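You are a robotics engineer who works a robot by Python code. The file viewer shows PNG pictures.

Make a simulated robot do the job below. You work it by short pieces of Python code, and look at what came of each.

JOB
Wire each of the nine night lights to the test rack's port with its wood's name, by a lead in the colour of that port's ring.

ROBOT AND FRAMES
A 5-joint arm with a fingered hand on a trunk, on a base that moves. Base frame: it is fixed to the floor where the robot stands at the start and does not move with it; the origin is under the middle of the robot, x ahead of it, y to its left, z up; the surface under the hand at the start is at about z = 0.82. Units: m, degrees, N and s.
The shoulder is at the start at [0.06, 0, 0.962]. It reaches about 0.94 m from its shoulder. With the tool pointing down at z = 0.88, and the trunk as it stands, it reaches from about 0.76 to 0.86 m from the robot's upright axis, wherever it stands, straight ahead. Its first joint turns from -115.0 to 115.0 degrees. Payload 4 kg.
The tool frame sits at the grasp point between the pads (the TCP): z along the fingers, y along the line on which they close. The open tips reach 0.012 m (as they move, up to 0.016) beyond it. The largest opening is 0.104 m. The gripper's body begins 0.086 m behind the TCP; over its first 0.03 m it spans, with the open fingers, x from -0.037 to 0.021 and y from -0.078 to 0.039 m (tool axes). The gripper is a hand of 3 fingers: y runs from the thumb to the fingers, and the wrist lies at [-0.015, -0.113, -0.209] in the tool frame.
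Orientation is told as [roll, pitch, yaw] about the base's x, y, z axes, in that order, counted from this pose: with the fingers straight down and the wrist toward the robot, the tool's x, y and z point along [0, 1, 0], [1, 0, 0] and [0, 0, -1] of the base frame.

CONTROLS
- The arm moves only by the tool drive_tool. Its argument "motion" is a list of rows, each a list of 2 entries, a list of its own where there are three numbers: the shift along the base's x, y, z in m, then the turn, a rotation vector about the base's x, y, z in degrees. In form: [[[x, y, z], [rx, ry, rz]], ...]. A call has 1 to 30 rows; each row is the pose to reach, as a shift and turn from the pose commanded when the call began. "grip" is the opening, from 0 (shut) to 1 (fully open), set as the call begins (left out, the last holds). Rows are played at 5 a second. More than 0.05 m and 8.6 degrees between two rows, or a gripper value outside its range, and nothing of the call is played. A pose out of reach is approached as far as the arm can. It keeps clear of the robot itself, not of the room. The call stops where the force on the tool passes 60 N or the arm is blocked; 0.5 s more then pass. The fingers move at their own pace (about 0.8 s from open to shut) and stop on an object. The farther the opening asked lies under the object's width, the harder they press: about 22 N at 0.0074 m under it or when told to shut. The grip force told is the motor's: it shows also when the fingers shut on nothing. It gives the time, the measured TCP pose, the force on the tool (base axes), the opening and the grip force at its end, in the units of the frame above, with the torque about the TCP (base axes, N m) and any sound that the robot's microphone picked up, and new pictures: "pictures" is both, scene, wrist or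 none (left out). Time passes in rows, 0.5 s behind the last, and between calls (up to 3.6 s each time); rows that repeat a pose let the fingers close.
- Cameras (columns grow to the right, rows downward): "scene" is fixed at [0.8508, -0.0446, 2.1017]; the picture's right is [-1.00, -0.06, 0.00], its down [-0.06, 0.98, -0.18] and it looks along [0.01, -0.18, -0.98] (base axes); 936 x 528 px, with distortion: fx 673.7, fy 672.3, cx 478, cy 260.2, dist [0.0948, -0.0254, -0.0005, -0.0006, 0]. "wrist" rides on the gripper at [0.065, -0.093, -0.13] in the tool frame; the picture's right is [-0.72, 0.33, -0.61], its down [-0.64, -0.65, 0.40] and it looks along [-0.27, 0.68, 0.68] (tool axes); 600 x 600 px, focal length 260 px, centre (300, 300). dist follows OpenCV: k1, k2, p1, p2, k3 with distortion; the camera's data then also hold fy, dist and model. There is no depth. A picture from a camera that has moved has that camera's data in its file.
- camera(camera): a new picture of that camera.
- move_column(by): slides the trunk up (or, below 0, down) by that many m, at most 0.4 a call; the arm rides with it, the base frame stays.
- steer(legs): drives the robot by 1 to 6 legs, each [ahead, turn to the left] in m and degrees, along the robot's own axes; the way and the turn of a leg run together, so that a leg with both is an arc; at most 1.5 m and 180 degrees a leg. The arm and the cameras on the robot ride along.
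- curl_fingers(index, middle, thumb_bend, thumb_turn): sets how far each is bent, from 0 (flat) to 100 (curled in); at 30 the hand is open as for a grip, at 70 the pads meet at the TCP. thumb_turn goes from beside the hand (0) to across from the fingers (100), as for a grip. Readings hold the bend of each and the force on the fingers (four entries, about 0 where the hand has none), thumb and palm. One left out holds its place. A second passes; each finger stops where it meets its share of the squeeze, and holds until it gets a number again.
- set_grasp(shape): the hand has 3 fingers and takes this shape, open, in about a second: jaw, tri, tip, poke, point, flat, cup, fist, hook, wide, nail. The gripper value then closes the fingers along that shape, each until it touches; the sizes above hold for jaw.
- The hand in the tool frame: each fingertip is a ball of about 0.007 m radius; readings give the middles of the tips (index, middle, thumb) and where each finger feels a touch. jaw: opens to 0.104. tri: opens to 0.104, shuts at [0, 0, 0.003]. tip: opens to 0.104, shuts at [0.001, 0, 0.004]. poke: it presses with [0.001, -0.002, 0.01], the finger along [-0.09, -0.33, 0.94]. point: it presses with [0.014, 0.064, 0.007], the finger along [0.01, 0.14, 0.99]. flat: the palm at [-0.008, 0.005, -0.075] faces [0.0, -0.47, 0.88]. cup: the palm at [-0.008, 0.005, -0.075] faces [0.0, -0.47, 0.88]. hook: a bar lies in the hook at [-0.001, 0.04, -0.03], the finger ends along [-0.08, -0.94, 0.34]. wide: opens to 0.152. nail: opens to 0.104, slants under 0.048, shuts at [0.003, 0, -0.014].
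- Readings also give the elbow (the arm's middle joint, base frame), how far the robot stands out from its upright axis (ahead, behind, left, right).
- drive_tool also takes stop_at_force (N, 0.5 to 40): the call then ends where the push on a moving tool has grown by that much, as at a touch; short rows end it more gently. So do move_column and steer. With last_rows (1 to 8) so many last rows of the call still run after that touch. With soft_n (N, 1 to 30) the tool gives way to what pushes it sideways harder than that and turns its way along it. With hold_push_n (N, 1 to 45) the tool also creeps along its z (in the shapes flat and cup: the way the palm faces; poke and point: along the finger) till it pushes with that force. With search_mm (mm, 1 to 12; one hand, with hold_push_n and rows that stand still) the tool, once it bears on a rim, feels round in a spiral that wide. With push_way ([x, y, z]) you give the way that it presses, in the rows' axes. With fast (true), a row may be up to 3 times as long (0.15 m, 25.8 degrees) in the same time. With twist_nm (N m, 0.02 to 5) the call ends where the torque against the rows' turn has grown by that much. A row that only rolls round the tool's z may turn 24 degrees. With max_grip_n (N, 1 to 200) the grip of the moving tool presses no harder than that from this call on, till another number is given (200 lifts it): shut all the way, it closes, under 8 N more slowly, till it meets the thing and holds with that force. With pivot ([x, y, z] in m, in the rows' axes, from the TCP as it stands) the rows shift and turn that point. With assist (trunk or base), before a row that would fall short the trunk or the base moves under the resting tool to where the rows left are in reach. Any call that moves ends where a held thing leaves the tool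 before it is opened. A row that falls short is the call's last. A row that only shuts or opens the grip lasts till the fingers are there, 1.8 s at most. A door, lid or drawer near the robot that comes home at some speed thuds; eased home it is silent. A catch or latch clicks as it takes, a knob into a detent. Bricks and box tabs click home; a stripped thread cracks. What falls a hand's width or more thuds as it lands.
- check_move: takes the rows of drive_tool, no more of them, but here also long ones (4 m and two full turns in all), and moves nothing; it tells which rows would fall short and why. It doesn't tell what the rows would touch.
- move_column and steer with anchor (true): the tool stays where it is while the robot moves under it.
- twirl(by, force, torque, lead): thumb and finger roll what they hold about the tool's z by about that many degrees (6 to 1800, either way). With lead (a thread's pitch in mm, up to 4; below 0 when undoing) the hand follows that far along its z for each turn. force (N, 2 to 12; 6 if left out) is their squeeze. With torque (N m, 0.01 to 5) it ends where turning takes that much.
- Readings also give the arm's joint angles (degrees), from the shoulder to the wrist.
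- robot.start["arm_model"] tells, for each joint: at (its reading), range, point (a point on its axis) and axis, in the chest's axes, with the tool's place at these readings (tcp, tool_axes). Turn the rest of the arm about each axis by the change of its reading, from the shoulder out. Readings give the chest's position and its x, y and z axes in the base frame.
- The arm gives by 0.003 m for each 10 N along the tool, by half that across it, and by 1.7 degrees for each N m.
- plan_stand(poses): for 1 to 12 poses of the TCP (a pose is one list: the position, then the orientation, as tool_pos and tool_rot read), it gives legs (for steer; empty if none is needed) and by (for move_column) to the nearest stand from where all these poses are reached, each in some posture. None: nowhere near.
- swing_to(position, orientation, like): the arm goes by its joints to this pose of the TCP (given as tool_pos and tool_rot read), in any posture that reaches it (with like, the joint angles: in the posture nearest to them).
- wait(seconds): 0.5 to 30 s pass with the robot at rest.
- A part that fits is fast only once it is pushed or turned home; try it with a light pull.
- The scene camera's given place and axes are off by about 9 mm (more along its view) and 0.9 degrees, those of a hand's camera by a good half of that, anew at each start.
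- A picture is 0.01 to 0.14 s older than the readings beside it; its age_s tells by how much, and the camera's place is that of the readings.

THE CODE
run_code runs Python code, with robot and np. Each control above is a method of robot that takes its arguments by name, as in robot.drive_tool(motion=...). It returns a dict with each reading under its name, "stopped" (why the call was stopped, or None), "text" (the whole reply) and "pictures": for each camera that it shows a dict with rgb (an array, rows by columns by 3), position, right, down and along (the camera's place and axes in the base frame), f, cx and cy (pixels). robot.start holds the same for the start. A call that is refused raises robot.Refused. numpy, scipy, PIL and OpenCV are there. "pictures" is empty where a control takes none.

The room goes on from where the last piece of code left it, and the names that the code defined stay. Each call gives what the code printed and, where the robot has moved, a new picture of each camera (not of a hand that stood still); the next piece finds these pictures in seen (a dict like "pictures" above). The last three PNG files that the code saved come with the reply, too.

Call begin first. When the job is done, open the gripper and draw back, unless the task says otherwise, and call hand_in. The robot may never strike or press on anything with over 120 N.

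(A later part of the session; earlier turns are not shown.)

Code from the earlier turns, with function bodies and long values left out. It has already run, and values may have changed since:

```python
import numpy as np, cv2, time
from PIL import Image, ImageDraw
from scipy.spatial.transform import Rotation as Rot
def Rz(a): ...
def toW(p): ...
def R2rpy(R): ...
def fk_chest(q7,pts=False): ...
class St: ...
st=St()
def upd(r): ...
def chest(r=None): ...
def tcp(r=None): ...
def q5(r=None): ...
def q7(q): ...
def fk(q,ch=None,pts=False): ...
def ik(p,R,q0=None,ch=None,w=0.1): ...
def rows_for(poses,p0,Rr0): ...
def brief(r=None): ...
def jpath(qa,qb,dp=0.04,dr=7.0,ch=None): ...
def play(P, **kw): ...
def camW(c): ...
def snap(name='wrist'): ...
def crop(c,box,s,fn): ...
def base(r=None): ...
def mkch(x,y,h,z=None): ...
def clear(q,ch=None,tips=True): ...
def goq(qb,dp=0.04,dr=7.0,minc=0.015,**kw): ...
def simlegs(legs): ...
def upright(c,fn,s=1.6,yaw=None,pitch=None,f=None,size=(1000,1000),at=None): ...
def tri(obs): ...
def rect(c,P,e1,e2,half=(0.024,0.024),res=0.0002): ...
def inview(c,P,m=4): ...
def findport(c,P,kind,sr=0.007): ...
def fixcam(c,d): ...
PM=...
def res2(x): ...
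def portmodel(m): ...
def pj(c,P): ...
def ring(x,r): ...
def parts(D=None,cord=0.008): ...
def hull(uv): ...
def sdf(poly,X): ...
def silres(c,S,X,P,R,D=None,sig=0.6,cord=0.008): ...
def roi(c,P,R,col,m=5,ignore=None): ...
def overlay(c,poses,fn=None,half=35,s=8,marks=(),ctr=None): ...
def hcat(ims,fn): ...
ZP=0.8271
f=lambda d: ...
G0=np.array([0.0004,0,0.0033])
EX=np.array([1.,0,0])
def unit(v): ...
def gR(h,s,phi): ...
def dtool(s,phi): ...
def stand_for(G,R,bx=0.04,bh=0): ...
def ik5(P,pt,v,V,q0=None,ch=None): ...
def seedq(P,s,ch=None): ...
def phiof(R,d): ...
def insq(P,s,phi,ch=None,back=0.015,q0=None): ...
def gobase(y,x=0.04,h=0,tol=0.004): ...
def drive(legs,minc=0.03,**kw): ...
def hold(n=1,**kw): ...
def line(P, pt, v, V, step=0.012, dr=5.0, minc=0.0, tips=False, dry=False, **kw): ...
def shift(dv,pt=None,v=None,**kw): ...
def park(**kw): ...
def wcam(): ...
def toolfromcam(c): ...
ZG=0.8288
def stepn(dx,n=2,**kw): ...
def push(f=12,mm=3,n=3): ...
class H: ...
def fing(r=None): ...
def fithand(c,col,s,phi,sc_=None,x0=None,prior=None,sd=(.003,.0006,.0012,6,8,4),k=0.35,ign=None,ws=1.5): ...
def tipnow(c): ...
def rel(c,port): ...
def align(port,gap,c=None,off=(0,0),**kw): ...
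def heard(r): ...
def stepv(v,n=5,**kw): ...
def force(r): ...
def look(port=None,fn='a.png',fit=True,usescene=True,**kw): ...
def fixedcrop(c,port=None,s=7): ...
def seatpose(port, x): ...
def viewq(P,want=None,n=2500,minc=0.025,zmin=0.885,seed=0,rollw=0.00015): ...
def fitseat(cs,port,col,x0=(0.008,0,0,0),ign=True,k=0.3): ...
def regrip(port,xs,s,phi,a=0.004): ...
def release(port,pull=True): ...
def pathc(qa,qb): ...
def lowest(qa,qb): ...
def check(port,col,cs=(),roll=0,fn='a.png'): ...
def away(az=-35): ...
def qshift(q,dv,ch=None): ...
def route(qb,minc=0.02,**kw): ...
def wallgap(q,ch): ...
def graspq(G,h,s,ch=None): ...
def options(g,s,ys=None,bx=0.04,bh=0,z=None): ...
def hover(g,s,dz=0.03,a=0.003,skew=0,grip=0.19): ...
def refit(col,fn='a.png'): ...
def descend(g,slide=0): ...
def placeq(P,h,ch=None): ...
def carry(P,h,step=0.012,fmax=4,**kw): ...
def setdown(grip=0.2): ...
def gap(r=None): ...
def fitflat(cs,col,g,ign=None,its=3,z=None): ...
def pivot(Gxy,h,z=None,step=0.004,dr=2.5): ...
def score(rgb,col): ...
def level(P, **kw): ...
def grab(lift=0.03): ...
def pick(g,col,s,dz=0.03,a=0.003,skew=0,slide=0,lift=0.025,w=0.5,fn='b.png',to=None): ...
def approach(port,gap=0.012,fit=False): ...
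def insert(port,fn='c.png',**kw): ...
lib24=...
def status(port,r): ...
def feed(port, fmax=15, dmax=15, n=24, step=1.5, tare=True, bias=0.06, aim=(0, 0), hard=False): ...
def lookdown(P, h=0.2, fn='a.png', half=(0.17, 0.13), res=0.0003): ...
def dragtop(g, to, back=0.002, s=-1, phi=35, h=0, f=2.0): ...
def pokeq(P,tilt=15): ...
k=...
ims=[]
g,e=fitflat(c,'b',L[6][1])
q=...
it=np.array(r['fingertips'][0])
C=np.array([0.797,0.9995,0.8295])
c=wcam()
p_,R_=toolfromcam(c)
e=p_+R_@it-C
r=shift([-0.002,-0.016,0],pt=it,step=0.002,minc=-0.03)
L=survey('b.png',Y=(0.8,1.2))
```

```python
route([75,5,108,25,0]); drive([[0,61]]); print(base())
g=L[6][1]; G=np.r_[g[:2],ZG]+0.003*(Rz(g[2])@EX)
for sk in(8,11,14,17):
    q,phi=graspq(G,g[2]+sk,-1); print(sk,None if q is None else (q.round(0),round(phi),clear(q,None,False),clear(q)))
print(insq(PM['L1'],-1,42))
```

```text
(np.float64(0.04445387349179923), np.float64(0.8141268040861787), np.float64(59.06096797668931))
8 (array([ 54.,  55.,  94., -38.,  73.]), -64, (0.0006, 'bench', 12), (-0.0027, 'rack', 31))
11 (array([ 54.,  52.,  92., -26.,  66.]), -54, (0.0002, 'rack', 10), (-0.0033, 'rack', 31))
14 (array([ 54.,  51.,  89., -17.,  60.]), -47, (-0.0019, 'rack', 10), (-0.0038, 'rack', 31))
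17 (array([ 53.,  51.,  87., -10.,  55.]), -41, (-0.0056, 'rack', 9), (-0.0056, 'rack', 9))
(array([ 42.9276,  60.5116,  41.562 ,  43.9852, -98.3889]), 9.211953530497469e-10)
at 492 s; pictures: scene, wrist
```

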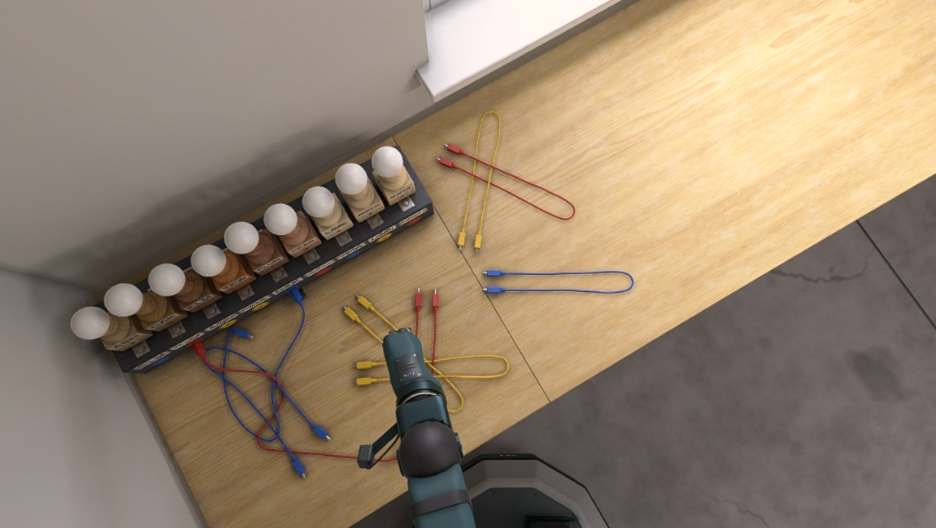

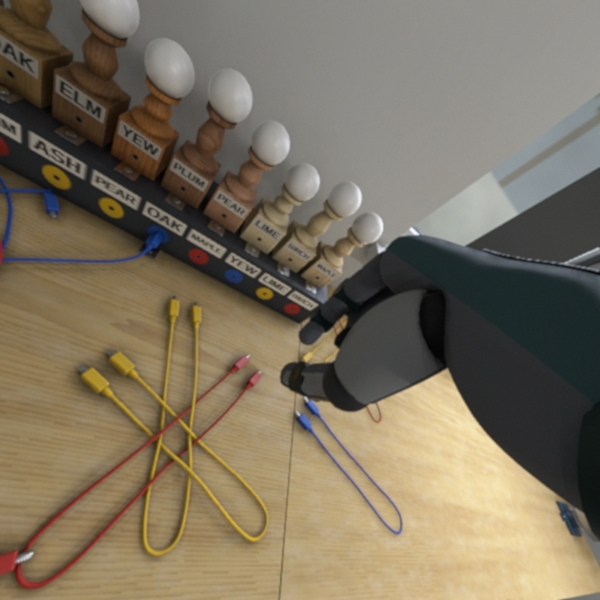

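```python
lib27=r'''
BOX['rack']=([0.8245,0.555,0.8],[1.0,0.86,0.907]); BOX['rack2']=([0.8280,0.86,0.8],[1.0,1.16,0.907]); BOX['rack3']=([0.8245,0.555,0.8],[1.0,0.56,0.907])
'''
open('/workdir/lib27.py','w').write(lib27); exec(lib27)
hover(g,-1,dz=0.022,a=-0.003,skew=11,grip=0.175); g2=refit('b'); fing()
```

```text
hover [ 54.  50.  93. -24.  66.] phi -53.7
refit [   0.8081    0.978  -146.3341] d [-0.3 -0.5 -3.9] 0.11 9
  w 0.0205 g 0.1 ff 0.1 0.0 tips [0.0005, 0.0153, 0.0027] [0.0002, -0.0164, 0.0037] touch None F [ 0.3  0.4 -0.2]
at 496 s; pictures: scene, wrist, a.png
```

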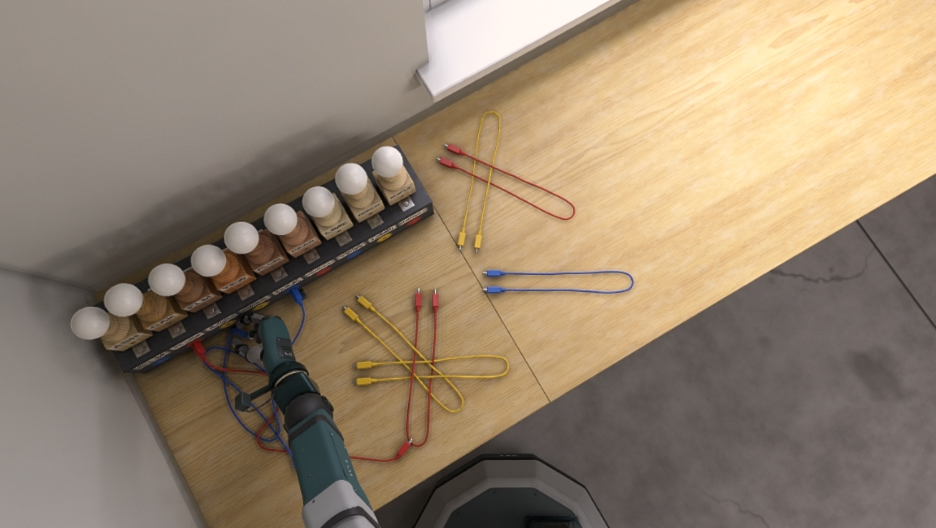

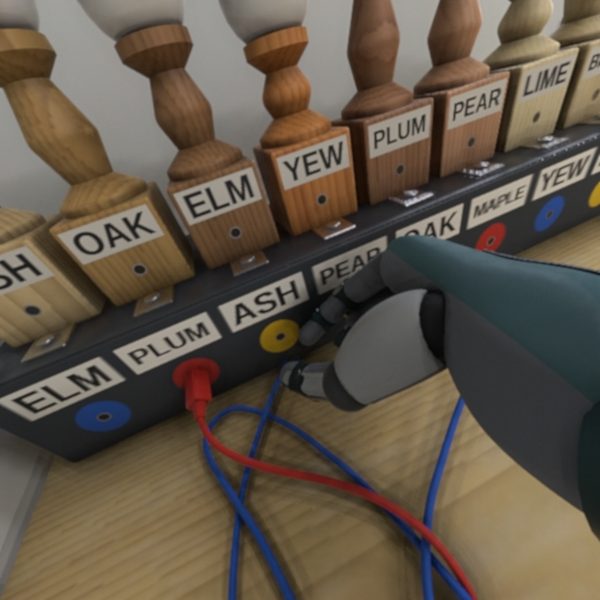

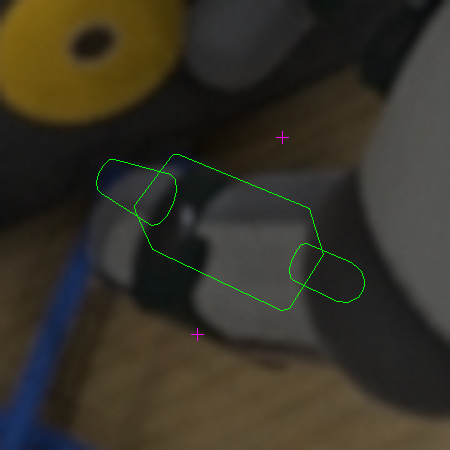

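```python
e=descend(g); hold(3,grip=0,max_grip_n=6); fing()
c=wcam(); im1=fixedcrop(c,s=6)
if gap()>0.005:
    pivot([0.785,0.955],-130); pivot([0.775,0.94],-110)
c=wcam(); hcat([im1,fixedcrop(c,s=6)],'a.png')
```

```text
down k 4 err along,left,up [ 1.  -0.2  0.3] [0.0, 0.1, 0.1, 0.1, 2.7, 0.0]
  w 0.0087 g 4.7 ff 4.6 4.7 tips [0.0002, 0.0118, 0.0044] [0.0008, -0.012, 0.0034] touch [[0.0009, 0.0082, 0.0058], None, [-0.0014, -0.0073, 0.0043]] F [-0.  -0.1  2.5]
pivot phi -46.8 [0.786  0.956  0.8285]
  w 0.0091 g 6.2 ff 5.7 6.0 tips [0.0002, 0.0118, 0.0044] [0.0018, -0.0109, 0.0033] touch [[0.0006, 0.0081, 0.0049], None, [0.0001, -0.0065, 0.0044]] F [0.3 0.9 2.2]
pivot phi -19.2 [0.7753 0.9387 0.829 ]
  w 0.0083 g 6.9 ff 6.3 6.2 tips [0.0011, 0.0109, 0.0043] [0.0018, -0.0109, 0.0033] touch [[0.0003, 0.0082, 0.0043], None, [0.0001, -0.007, 0.0037]] F [0.6 1.3 3.4]
at 506 s; pictures: scene, wrist, a.png
```

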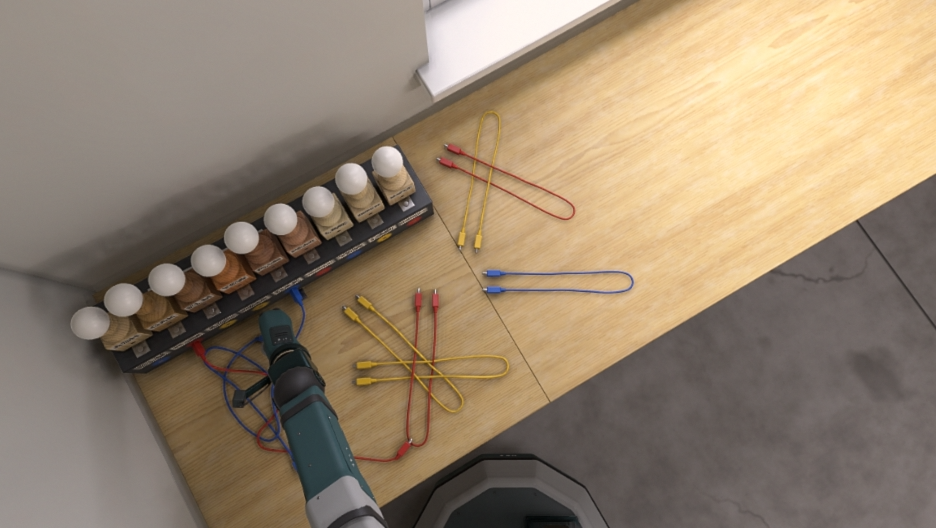

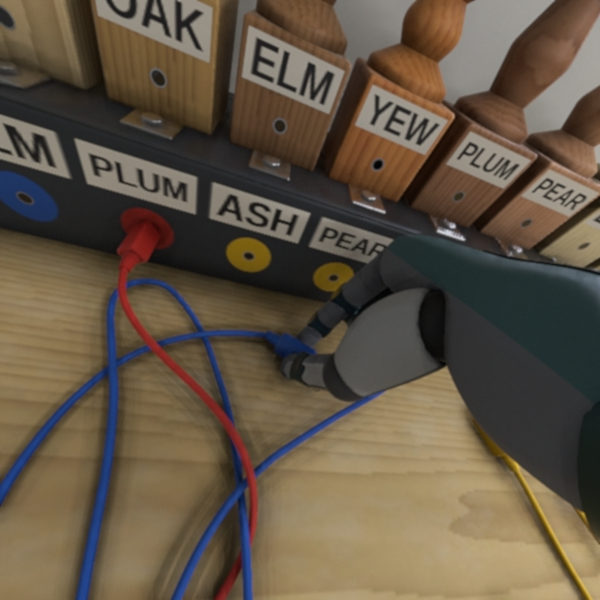

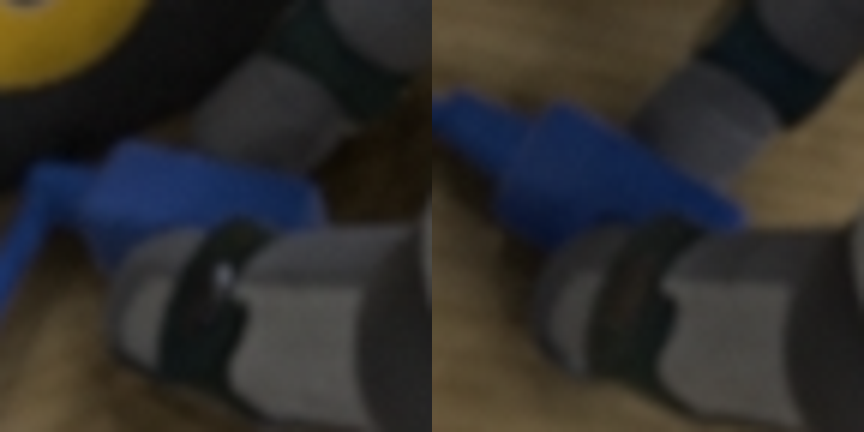

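```python
pivot([0.775,0.925],-75); pivot([0.783,0.925],-42)
hold(3,grip=0.175); stepv([0,0,2],2)
c=wcam(); sc_=scene(); p_,R_=toolfromcam(c); G=p_+R_@G0
g0=np.r_[G[:2]-0.003*(Rz(-45)@EX)[:2],-50]; g,e=fitflat([c,sc_],'b',g0); print(g0,g,e)
hcat([overlay(c,[(np.r_[g[:2],ZP],Rz(g[2]))],half=36,s=7),overlay(sc_,[(np.r_[g[:2],ZP],Rz(g[2]))],half=20,s=11)],'a.png')
```

```text
pivot phi 8.1 [0.774  0.9259 0.8292]
  w 0.0087 g 6.4 ff 5.8 6.3 tips [0.0011, 0.0109, 0.0043] [0.0018, -0.0109, 0.0033] touch [[0.0009, 0.0065, 0.0051], None, [0.0025, -0.0073, 0.0052]] F [0.  0.9 2.3]
pivot phi 41.9 [0.782  0.9234 0.8288]
  w 0.0088 g 5.6 ff 6.1 8.8 tips [0.0016, 0.012, 0.004] [0.0011, -0.011, 0.003] touch [[0.0007, 0.0071, 0.0017], None, [0.0013, -0.0077, 0.0073]] F [-0.6  1.8  4.2]
[  0.7808   0.926  -50.    ] [  0.7826   0.9268 -77.8954] 0.17776425279371252
at 516 s; pictures: scene, wrist, a.png
```

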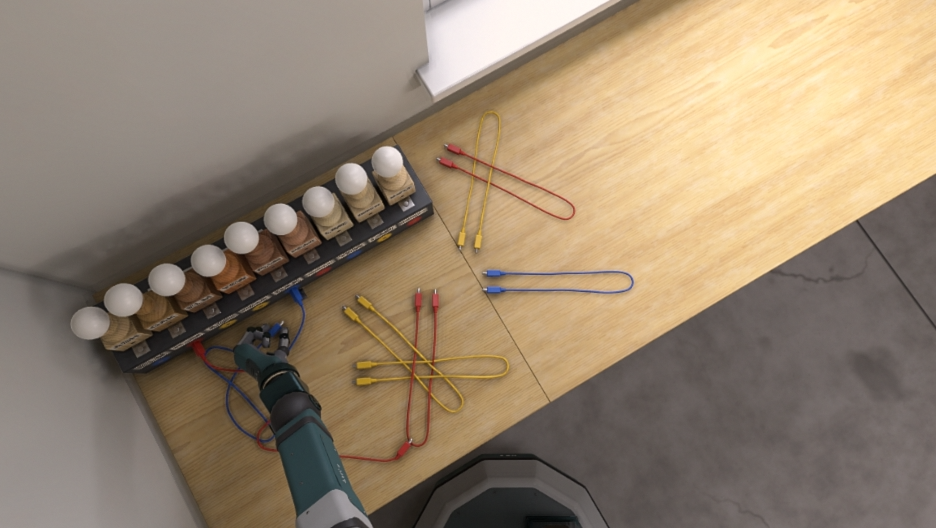

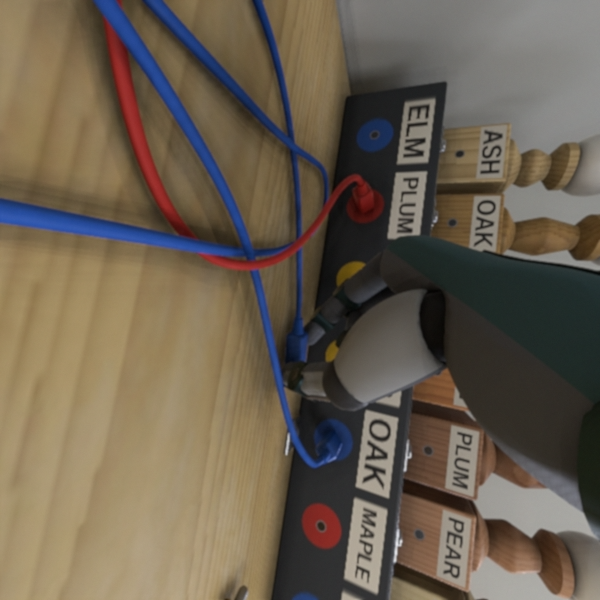

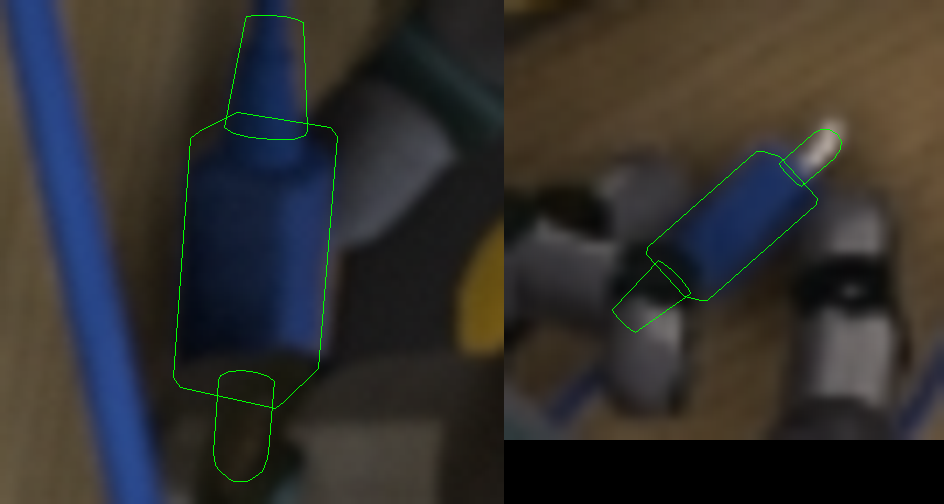

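```python
shift([0,0,0.04],step=0.012); away(-20); sc_=scene(); g,e=fitflat(sc_,'b',[0.783,0.924,-76]); print(g,e)
hover(g,-1,dz=0.04,a=0.003); g2=refit('b'); options(g,-1)
```

```text
[  0.7822   0.9254 -72.567 ] 0.13728483564903593
hover [ 54.  47.  75.  20. -16.] phi 9.7
refit [  0.7827   0.9243 -72.1603] d [ 0.5 -1.1  0.4] 0.086 10
None (array([ 54.,  51.,  75.,  16., -16.]), np.float64(9.9), (0.0077, 'rack2', 13))
at 524 s; pictures: scene, wrist, a.png
```

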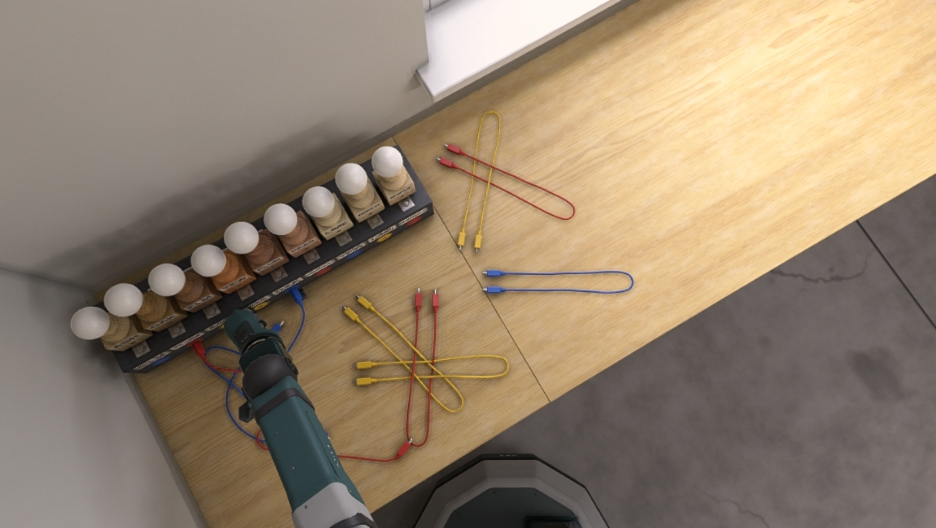

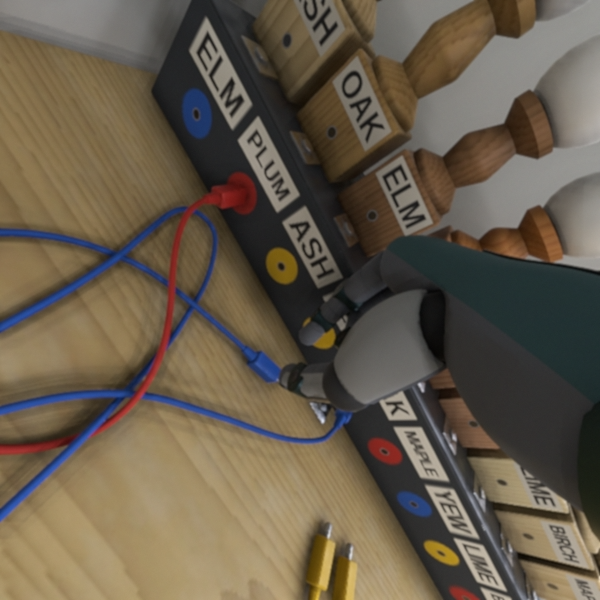

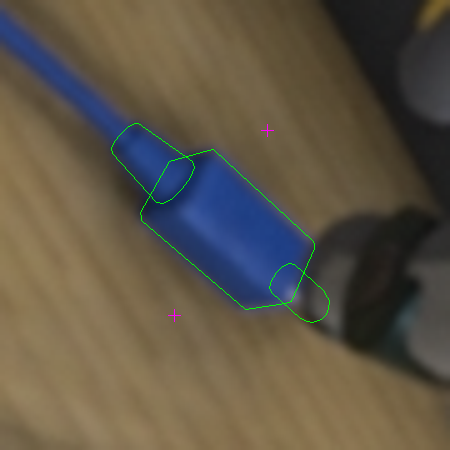

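```python
descend((g+g2)/2); hold(3,grip=0,max_grip_n=6); fing()
pivot([0.786,0.937],-41,z=0.8296)
grab(0.02); H.xp=np.r_[H.x[:3],0,0,0]
c,xh=look(None,fn='b.png',prior=H.xp,sd=(.002,.001,.0006,8,8,8)); H.x=xh
```

```text
down k 3 err along,left,up [0.7 0.4 0.8] [0.7, 0.1, 0.0, 0.0, 0.3, 0.0]
  w 0.01 g 5.9 ff 6.9 4.5 tips [0.0008, 0.0117, 0.0038] [0.0005, -0.0109, 0.0018] touch [[0.0011, 0.0083, 0.0068], None, [-0.0004, -0.0055, 0.0031]] F [0.6 0.3 1.7]
pivot phi 41.6 [0.7879 0.937  0.8284]
  w 0.0098 g 5.9 ff 3.5 3.2 tips [0.0004, 0.0096, 0.0029] [0.0014, -0.01, 0.0022] touch [[0.0009, 0.0059, 0.0035], None, [-0.0003, -0.006, 0.0017]] F [-0.1 -0.  -0.4]
  w 0.0071 g 13.8 ff 11.7 11.6 tips [0.0017, 0.0084, 0.0029] [0.0003, -0.0079, 0.0023] touch [[0.0013, 0.006, 0.0029], None, [0.0007, -0.0063, 0.0033]] F [-0.4 -0.8 -0.4]
a,l,u [ 1.4 -0.4 -1.5] r,p,y [-5.1 -6.  -4.7] 0.127
at 535 s; pictures: scene, wrist, b.png
```

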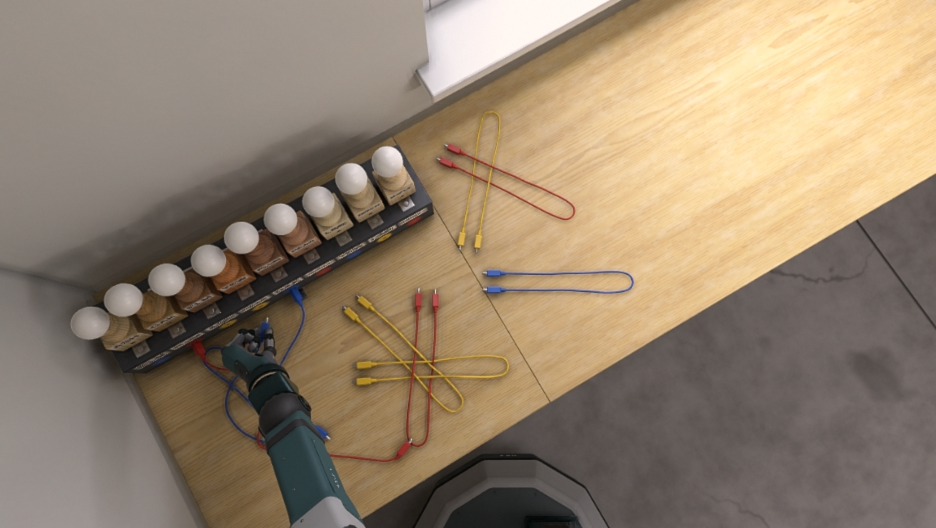

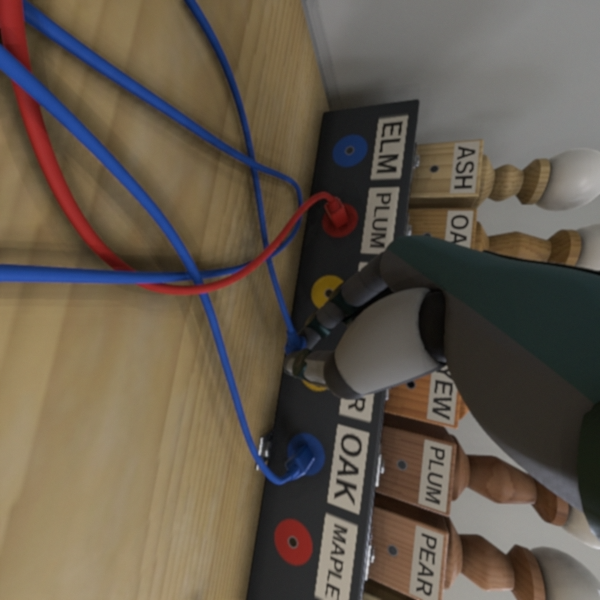

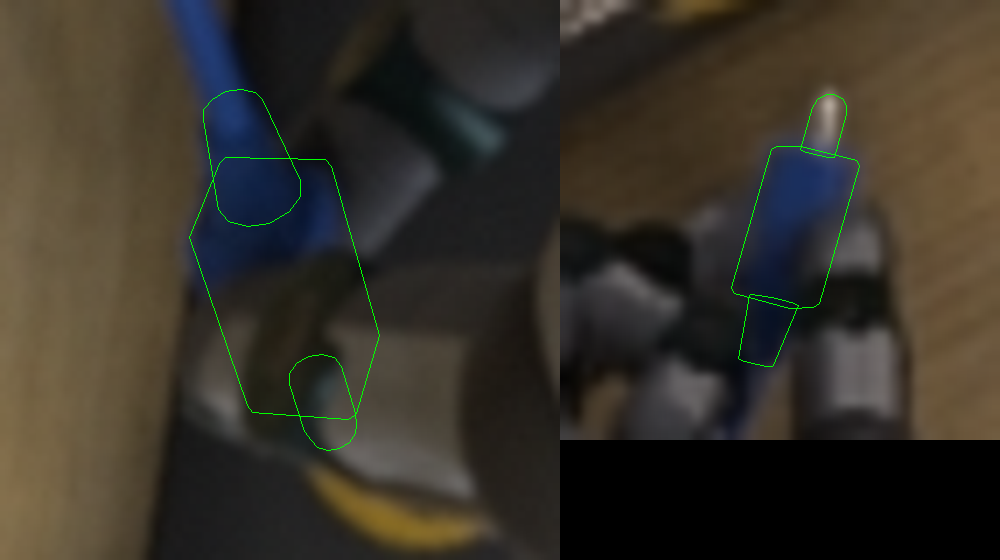

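```python
c,xh=look(None,fn=None,prior=H.xp,sd=(.003,.001,.002,8,8,8))
lib28=r'''
def reseat(f=4.5):
    p,R=tcp(); G=p+R@G0; shift([0,0,0.8315-G[2]],step=0.005,stop_at_force=3); hold(2,grip=0,max_grip_n=2.5)
    for k in range(8):
        r=stepv([0,0,-0.8],3); F=force(r)
        if F[2]>f: break
    p,R=tcp(); G=p+R@G0; print('reseat',k,G.round(4)); fing(); H.x=np.r_[H.x[:2],ZP-G[2],0,0,H.x[5]]
def grab(lift=0.03):
    hold(3,grip=0,max_grip_n=6); hold(2,grip=0,max_grip_n=12); shift([0,0,0.008],step=0.004)
    r=shift([0,0,lift-0.008],step=0.008); fing(); return held()
def held(r=None):
    t=(r or st.r).get('touch')
    return bool(t and t[0] and t[2] and t[0][1]-t[2][1]>0.008)
'''
open('/workdir/lib28.py','w').write(lib28); exec(lib28)
reseat(); grab(0.02); H.xp=H.x.copy()
c,xh=look(None,fn='b.png',prior=H.xp,sd=(.002,.001,.001,8,8,8)); H.x=xh
```

```text
a,l,u [ 1.4 -0.4 -1.4] r,p,y [-5.2 -6.4 -4.8] 0.127
reseat 7 [0.7874 0.9366 0.8288]
  w 0.0087 g 2.8 ff 5.7 3.6 tips [0.0014, 0.0103, 0.004] [0.0006, -0.0102, 0.0015] touch [[0.0034, 0.0099, 0.0098], None, [0.0014, -0.0093, 0.0085]] F [-0.4  0.2  6.3]
  w 0.0061 g 12.1 ff 10.3 10.3 tips [0.0026, 0.0084, 0.0032] [0.002, -0.0091, 0.0008] touch [[0.0018, 0.0058, 0.0033], None, [0.0015, -0.0059, 0.0025]] F [ 0.8 -0.3 -0.9]
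a,l,u [ 1.3 -0.9 -1.6] r,p,y [-5.8 -1.8 -6.5] 0.122
at 547 s; pictures: scene, wrist, b.png
```

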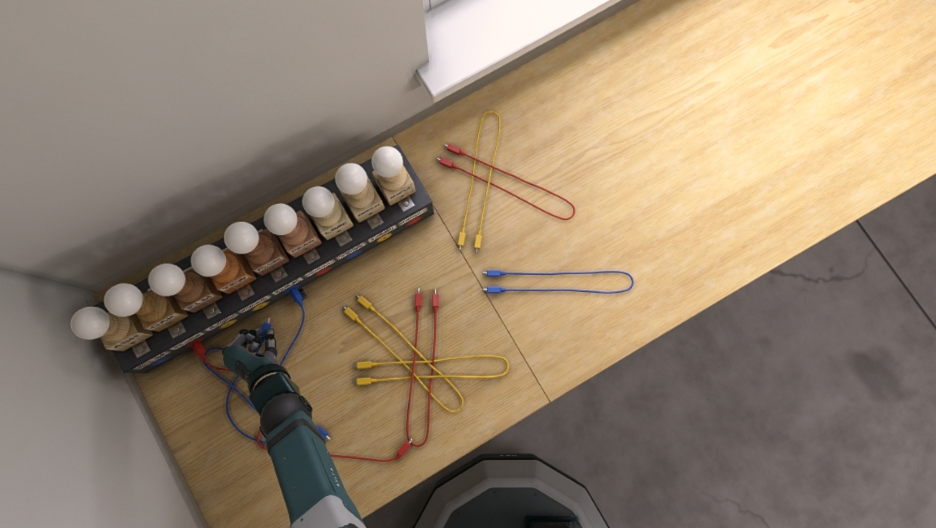

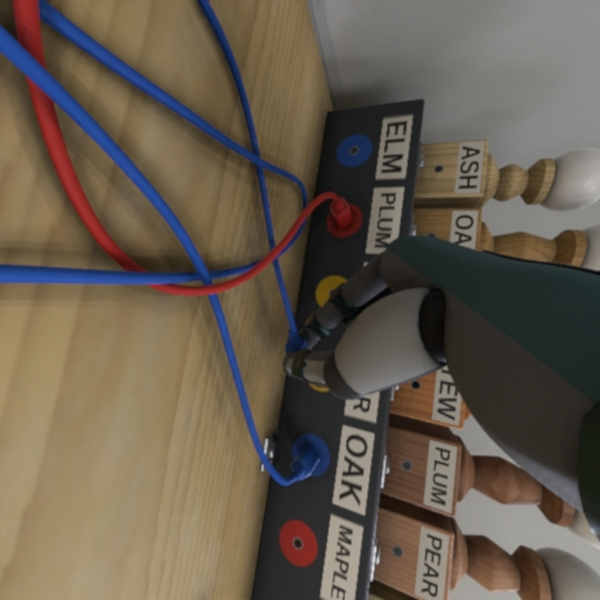

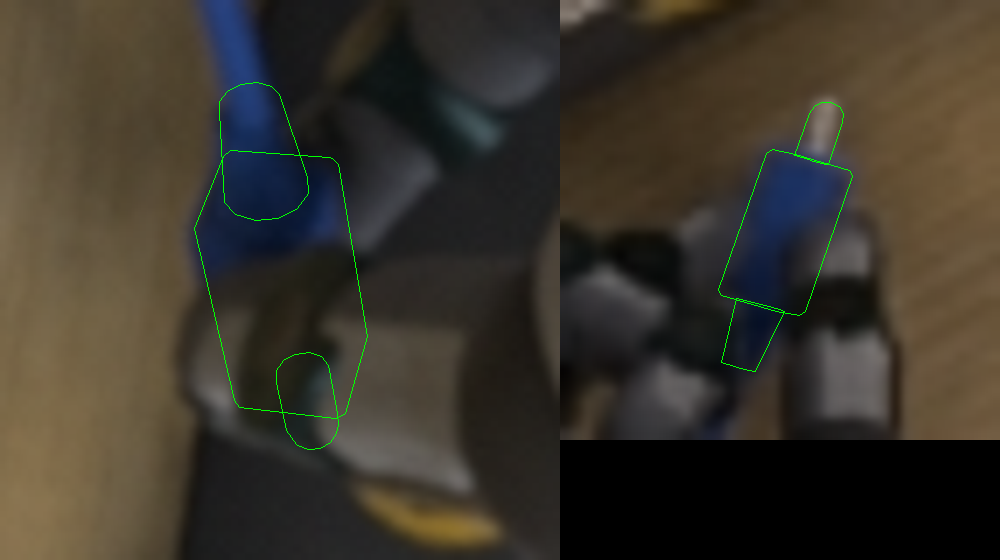

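```python
carry([0.785,0.97,0.90],-40,step=0.008); carry([0.80,1.02,0.932],-25,step=0.008)
c,xh=look(None,fn='a.png',prior=H.x,sd=(.0015,.001,.0007,6,6,6)); H.x=xh
approach('L1',0.014); c,xh=look('L1',fn='b.png',prior=H.x,sd=(.001,.0007,.0005,4,3,3))
```

```text
carried F [ 0.3 -0.7 -0.1] w 0.0061 
carried F [ 0.7 -0.9 -0.1] w 0.0061 
a,l,u [ 2.5 -1.3 -1.3] r,p,y [ -6.  -10.7 -10.2] 0.174
Traceback (most recent call last):
  File "code72", line 4, in <module>
    approach('L1',0.014); c,xh=look('L1',fn='b.png',prior=H.x,sd=(.001,.0007,.0005,4,3,3))
    ~~~~~~~~^^^^^^^^^^^^
Exception: line: no reach at 0.86, e 0.0035
at 551 s; pictures: scene, wrist, a.png
```

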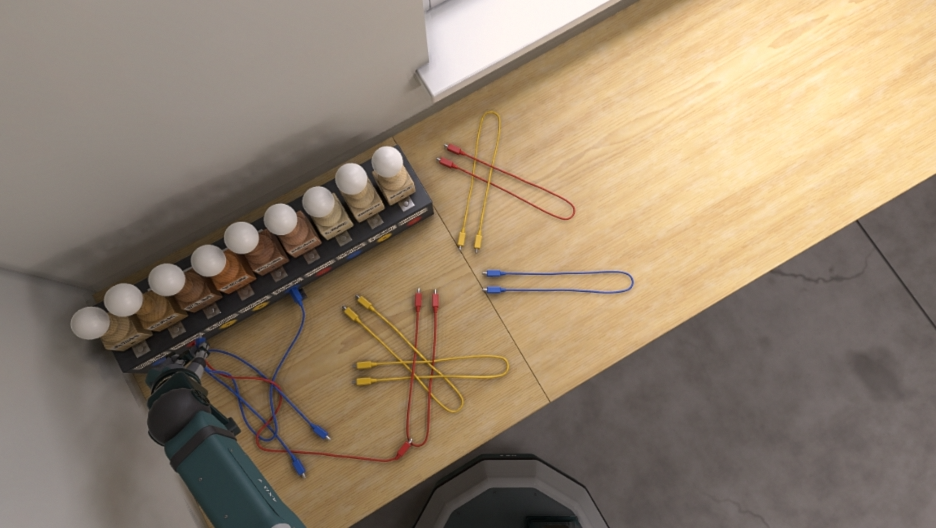

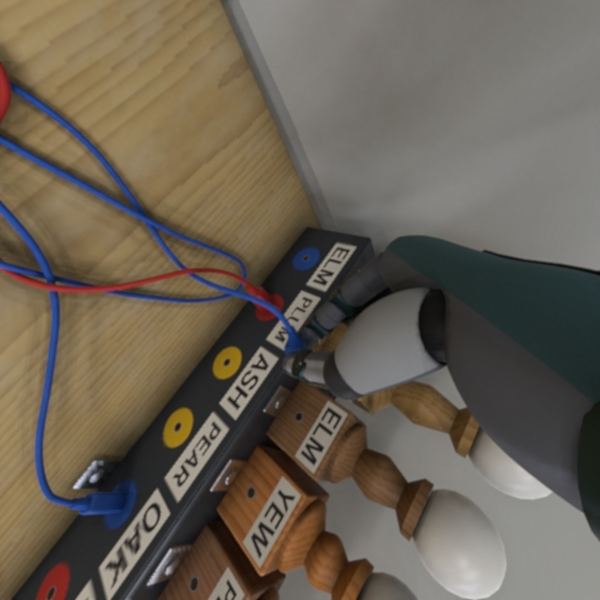

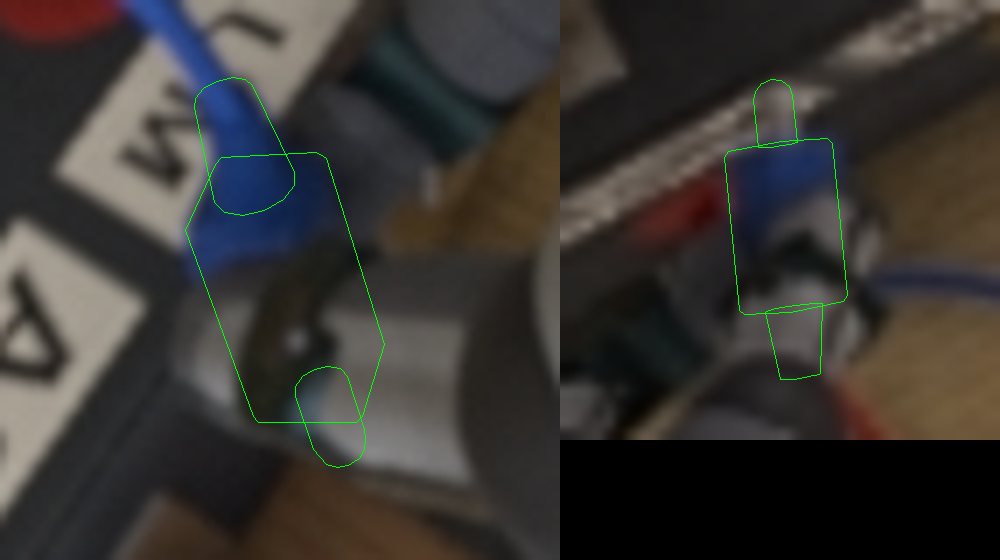

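```python
p0,R0_=tcp()
r=upd(robot.steer(legs=[[0,-45]],anchor=True)); print(r['stopped'],heard(r),base(),(tcp()[0]-p0)*1000,np.degrees(Rot.from_matrix(tcp()[1]@R0_.T).as_rotvec())); fing()
tp,dv=tipof(H.x,H.s,H.phi)
for bx,z in((base()[0],chest()[0][2]),(0.055,1.10)):
    print(ik5(PM['L1']+0.016*NRM,tp,dv,NRM,None,mkch(bx,base()[1],base()[2],z)))
```

```text
None {'cut short': 'leg 1'} (np.float64(0.04325453428413247), np.float64(0.8128851980838764), np.float64(46.978521795607556)) [ 1.5462 -1.2842  0.1   ] [ 0.1904 -0.0611  0.2   ]
  w 0.0061 g 12.1 ff 10.2 10.3 tips [0.0026, 0.0084, 0.0032] [0.0028, -0.0088, 0.0029] touch [[0.0023, 0.0065, 0.0034], None, [0.0033, -0.006, 0.003]] F [ 0.   0.6 -1. ]
(array([ 30.0443,  73.5478,  15.    ,  65.0875, -99.6894]), 0.014960757310036564)
(array([ 29.8006,  78.4889,  15.    ,  64.0681, -99.1402]), 0.007781580496056633)
at 554 s; pictures: scene, wrist
```

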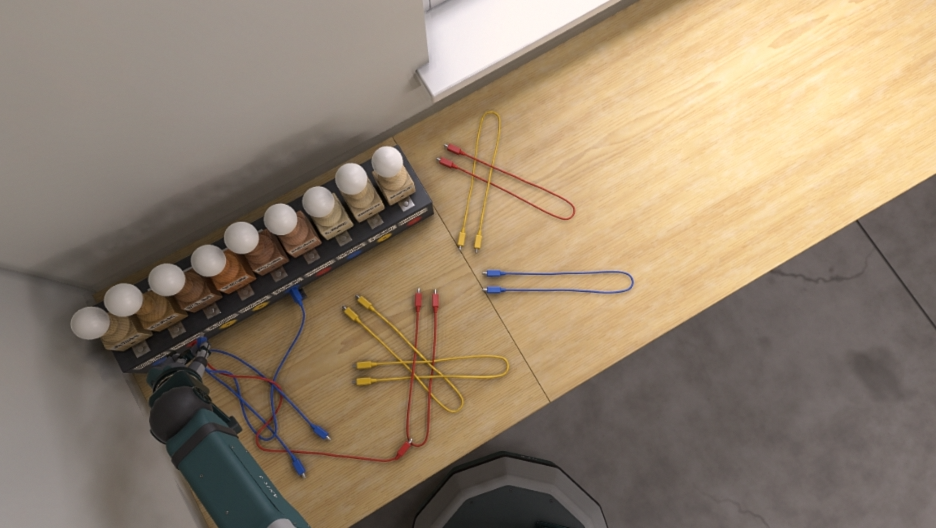

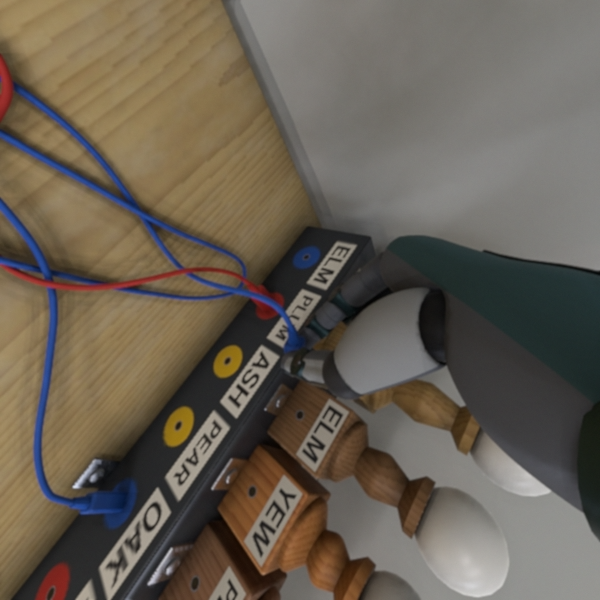

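```python
for bx,bh,z in((0.055,30,1.1),(0.055,15,1.1),(0.058,20,1.13)):
    print(ik5(PM['L1']+0.013*NRM,tp,dv,NRM,None,mkch(bx,0.817,bh,z)))
lib29=r'''
def keep(fn):
    # run a small base or trunk move, then bring the held plug back to where it was
    tp,dv=tipof(H.x,H.s,H.phi); p,R=tcp(); P,V=p+R@tp,R@dv
    r=upd(fn()); p,R=tcp()
    if np.linalg.norm(p+R@tp-P)>0.002: line(P,tp,dv,V,step=0.012)
    return r
def turnkeep(h,stp=9):
    for k in range(14):
        d=h-base()[2]
        if abs(d)<1.5: break
        keep(lambda: robot.steer(legs=[[0,float(np.clip(d,-stp,stp))]],anchor=True))
    print('base',np.round(base(),3))
'''
open('/workdir/lib29.py','w').write(lib29); exec(lib29)
turnkeep(20); keep(lambda: robot.move_column(by=0.09,anchor=True))
keep(lambda: robot.steer(legs=[[float((0.056-base()[0])/np.cos(np.radians(base()[2]))),0]],anchor=True)); brief(); fing()
c,xh=look(None,fn='a.png',prior=H.x,sd=(.0015,.001,.0007,6,6,6)); H.x=xh
tp,dv=tipof(H.x,H.s,H.phi); print(ik5(PM['L1']+0.013*NRM,tp,dv,NRM))
```

```text
(array([ 11.8344,  78.1381,  15.    ,  66.5537, -97.8942]), 0.0036587324565819966)
(array([ -4.3124,  78.0791,  15.    ,  66.7995, -96.6446]), 0.003047746770183717)
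(array([  1.0008,  80.4194,  15.    ,  65.4243, -96.9053]), 0.0013952746715577178)
base [ 0.043  0.813 20.064]
t 563.7 stop None | p [0.7987 1.0223 0.9355] q [  2.6  49.6  74.8  20.9 -74.4] F [0.3 0.2 0. ] w 0.006 g 11.7 | chest [0.0537 0.8168 1.121 ] 20.08 
  w 0.006 g 11.7 ff 10.4 10.3 tips [0.0026, 0.0084, 0.0032] [0.0018, -0.0091, 0.0027] touch [[0.0011, 0.0058, 0.0035], None, [0.0018, -0.006, 0.0031]] F [0.3 0.2 0. ]
a,l,u [ 1.5 -1.5 -1.8] r,p,y [-6.  -4.7 -5.3] 0.149
(array([  1.1708,  66.6479,  42.078 ,  44.6828, -96.7592]), 1.0241322441194636e-09)
at 564 s; pictures: scene, wrist, a.png
```

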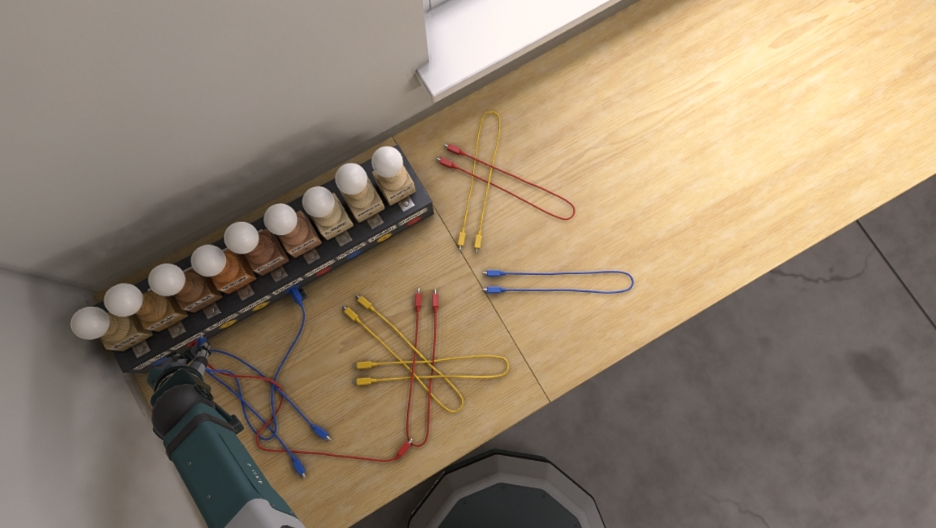

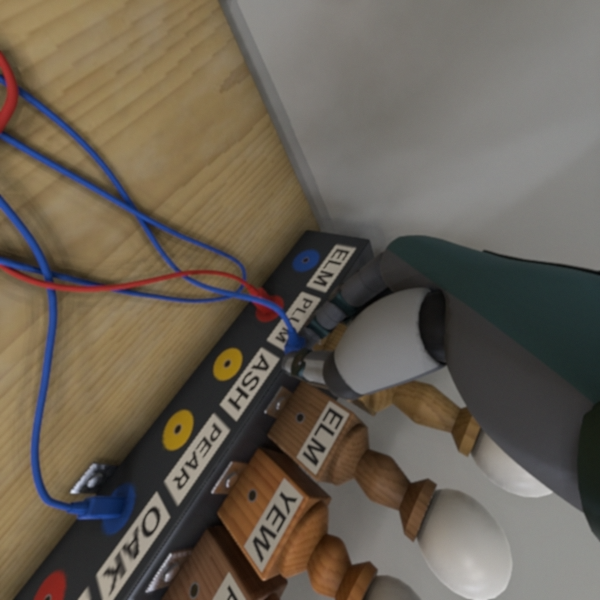

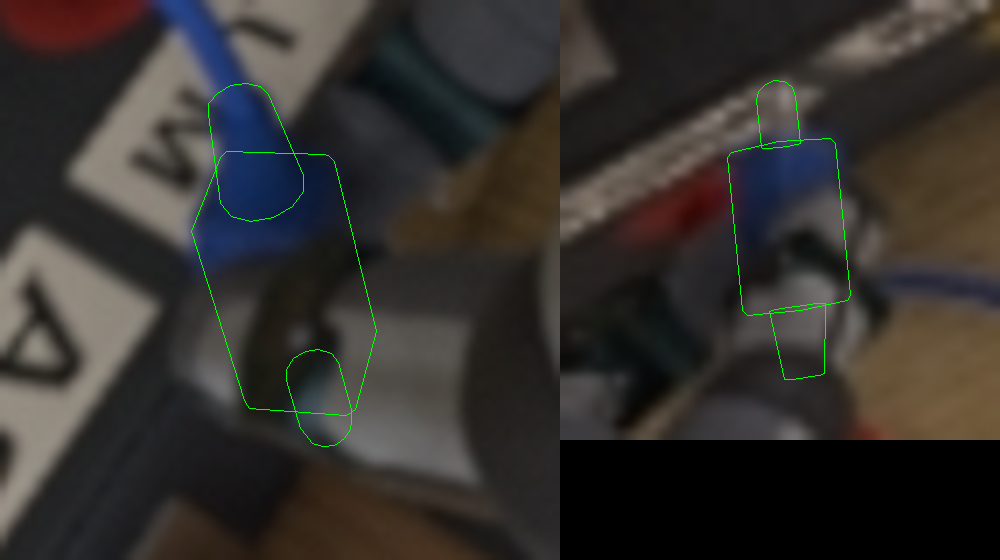

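```python
H.x=np.array([0.002,-0.0014,-0.0016,-6,-7,-7.])
tp,dv=tipof(H.x,H.s,H.phi); print(ik5(PM['L1']+0.013*NRM,tp,dv,NRM))
lib24=lib24.replace("or gap()<0.002 or","or not held() or"); open('/workdir/lib24.py','w').write(lib24); exec(lib24)
approach('L1',0.012); c,xh=look('L1',fn='b.png',prior=H.x,sd=(.001,.0005,.0004,4,2,2)); H.x=xh
```

```text
(array([  1.1739,  70.5637,  33.6944,  52.1833, -96.7679]), 1.7415570896013802e-09)
at port q [  0.5  61.9  50.5  44.  -96.1] roll 36
  w 0.006 g 12.0 ff 10.4 10.3 tips [0.0026, 0.0084, 0.0032] [0.0018, -0.0091, 0.0027] touch [[0.0023, 0.0062, 0.0026], None, [0.0024, -0.0055, 0.0035]] F [-0.2  0.4 -0.6]
a,l,u [ 1.  -1.1 -2.4] r,p,y [ 2.2 -6.4 -7.6] 0.188
tip [-14.7  -1.2  -1.2] yaw,pitch [-0.9 -0.1] ['P2', 'L2', 'P3', 'L3']
at 566 s; pictures: scene, wrist, b.png
```

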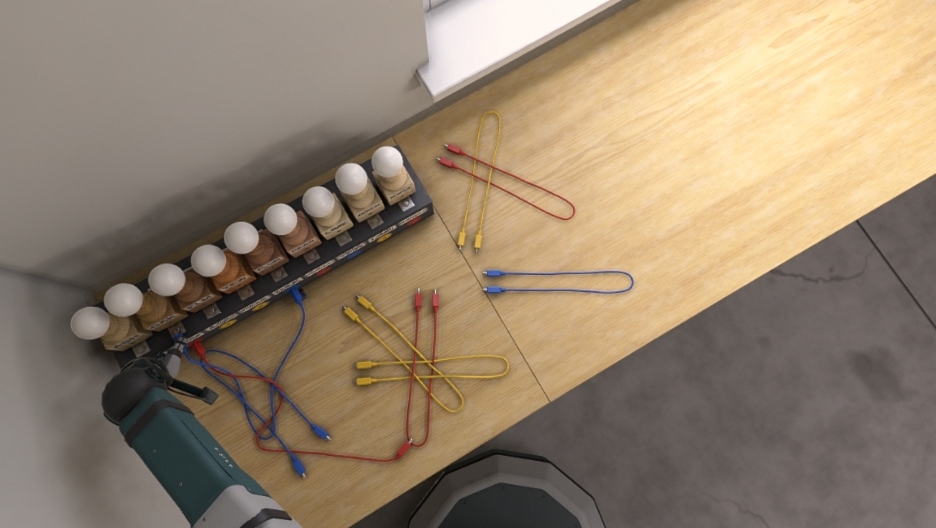

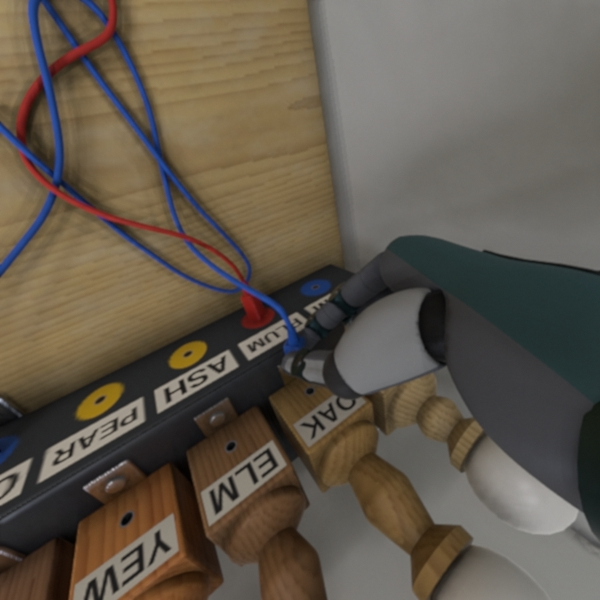

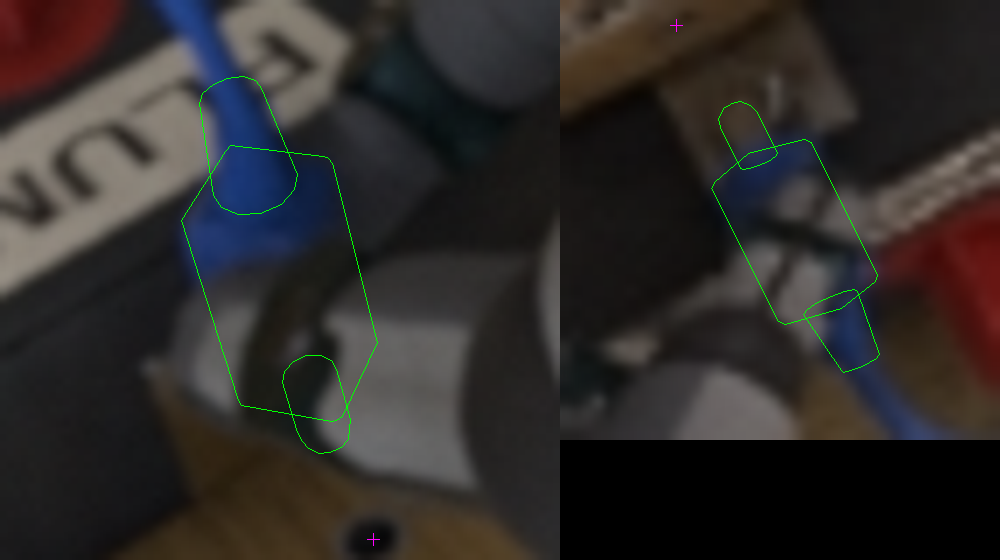

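```python
H.x=np.array([0.0018,-0.0013,-0.0018,-3,-8,-9.5])
tp,dv=tipof(H.x,H.s,H.phi); print(ik5(PM['L1']+0.012*NRM,tp,dv,NRM))
ok=insert('L1')
```

```text
(array([  1.1375,  75.515 ,  23.4605,  60.1042, -98.1682]), 1.971531823219613e-09)
-2.2(0.1,0.5) F0.5(-0.3,0.1) | -0.4(-0.8,0.3) F0.1(0.1,-0.1) | 0.6(0.6,0.3) F0.1(0.0,0.2) | 1.3(0.1,0.4) F-2.8(0.3,0.5) | 2.0(0.7,-0.3) F-7.2(1.2,0.8)
  w 0.0051 g 22.1 ff 20.6 19.2 tips [0.0003, 0.008, 0.0037] [0.003, -0.0079, 0.0024] touch [[0.0007, 0.006, 0.0027], None, [0.0023, -0.0068, 0.0028]] F [-7.3  1.3  0.7]
no snap
at 574 s; pictures: scene, wrist, c.png
```

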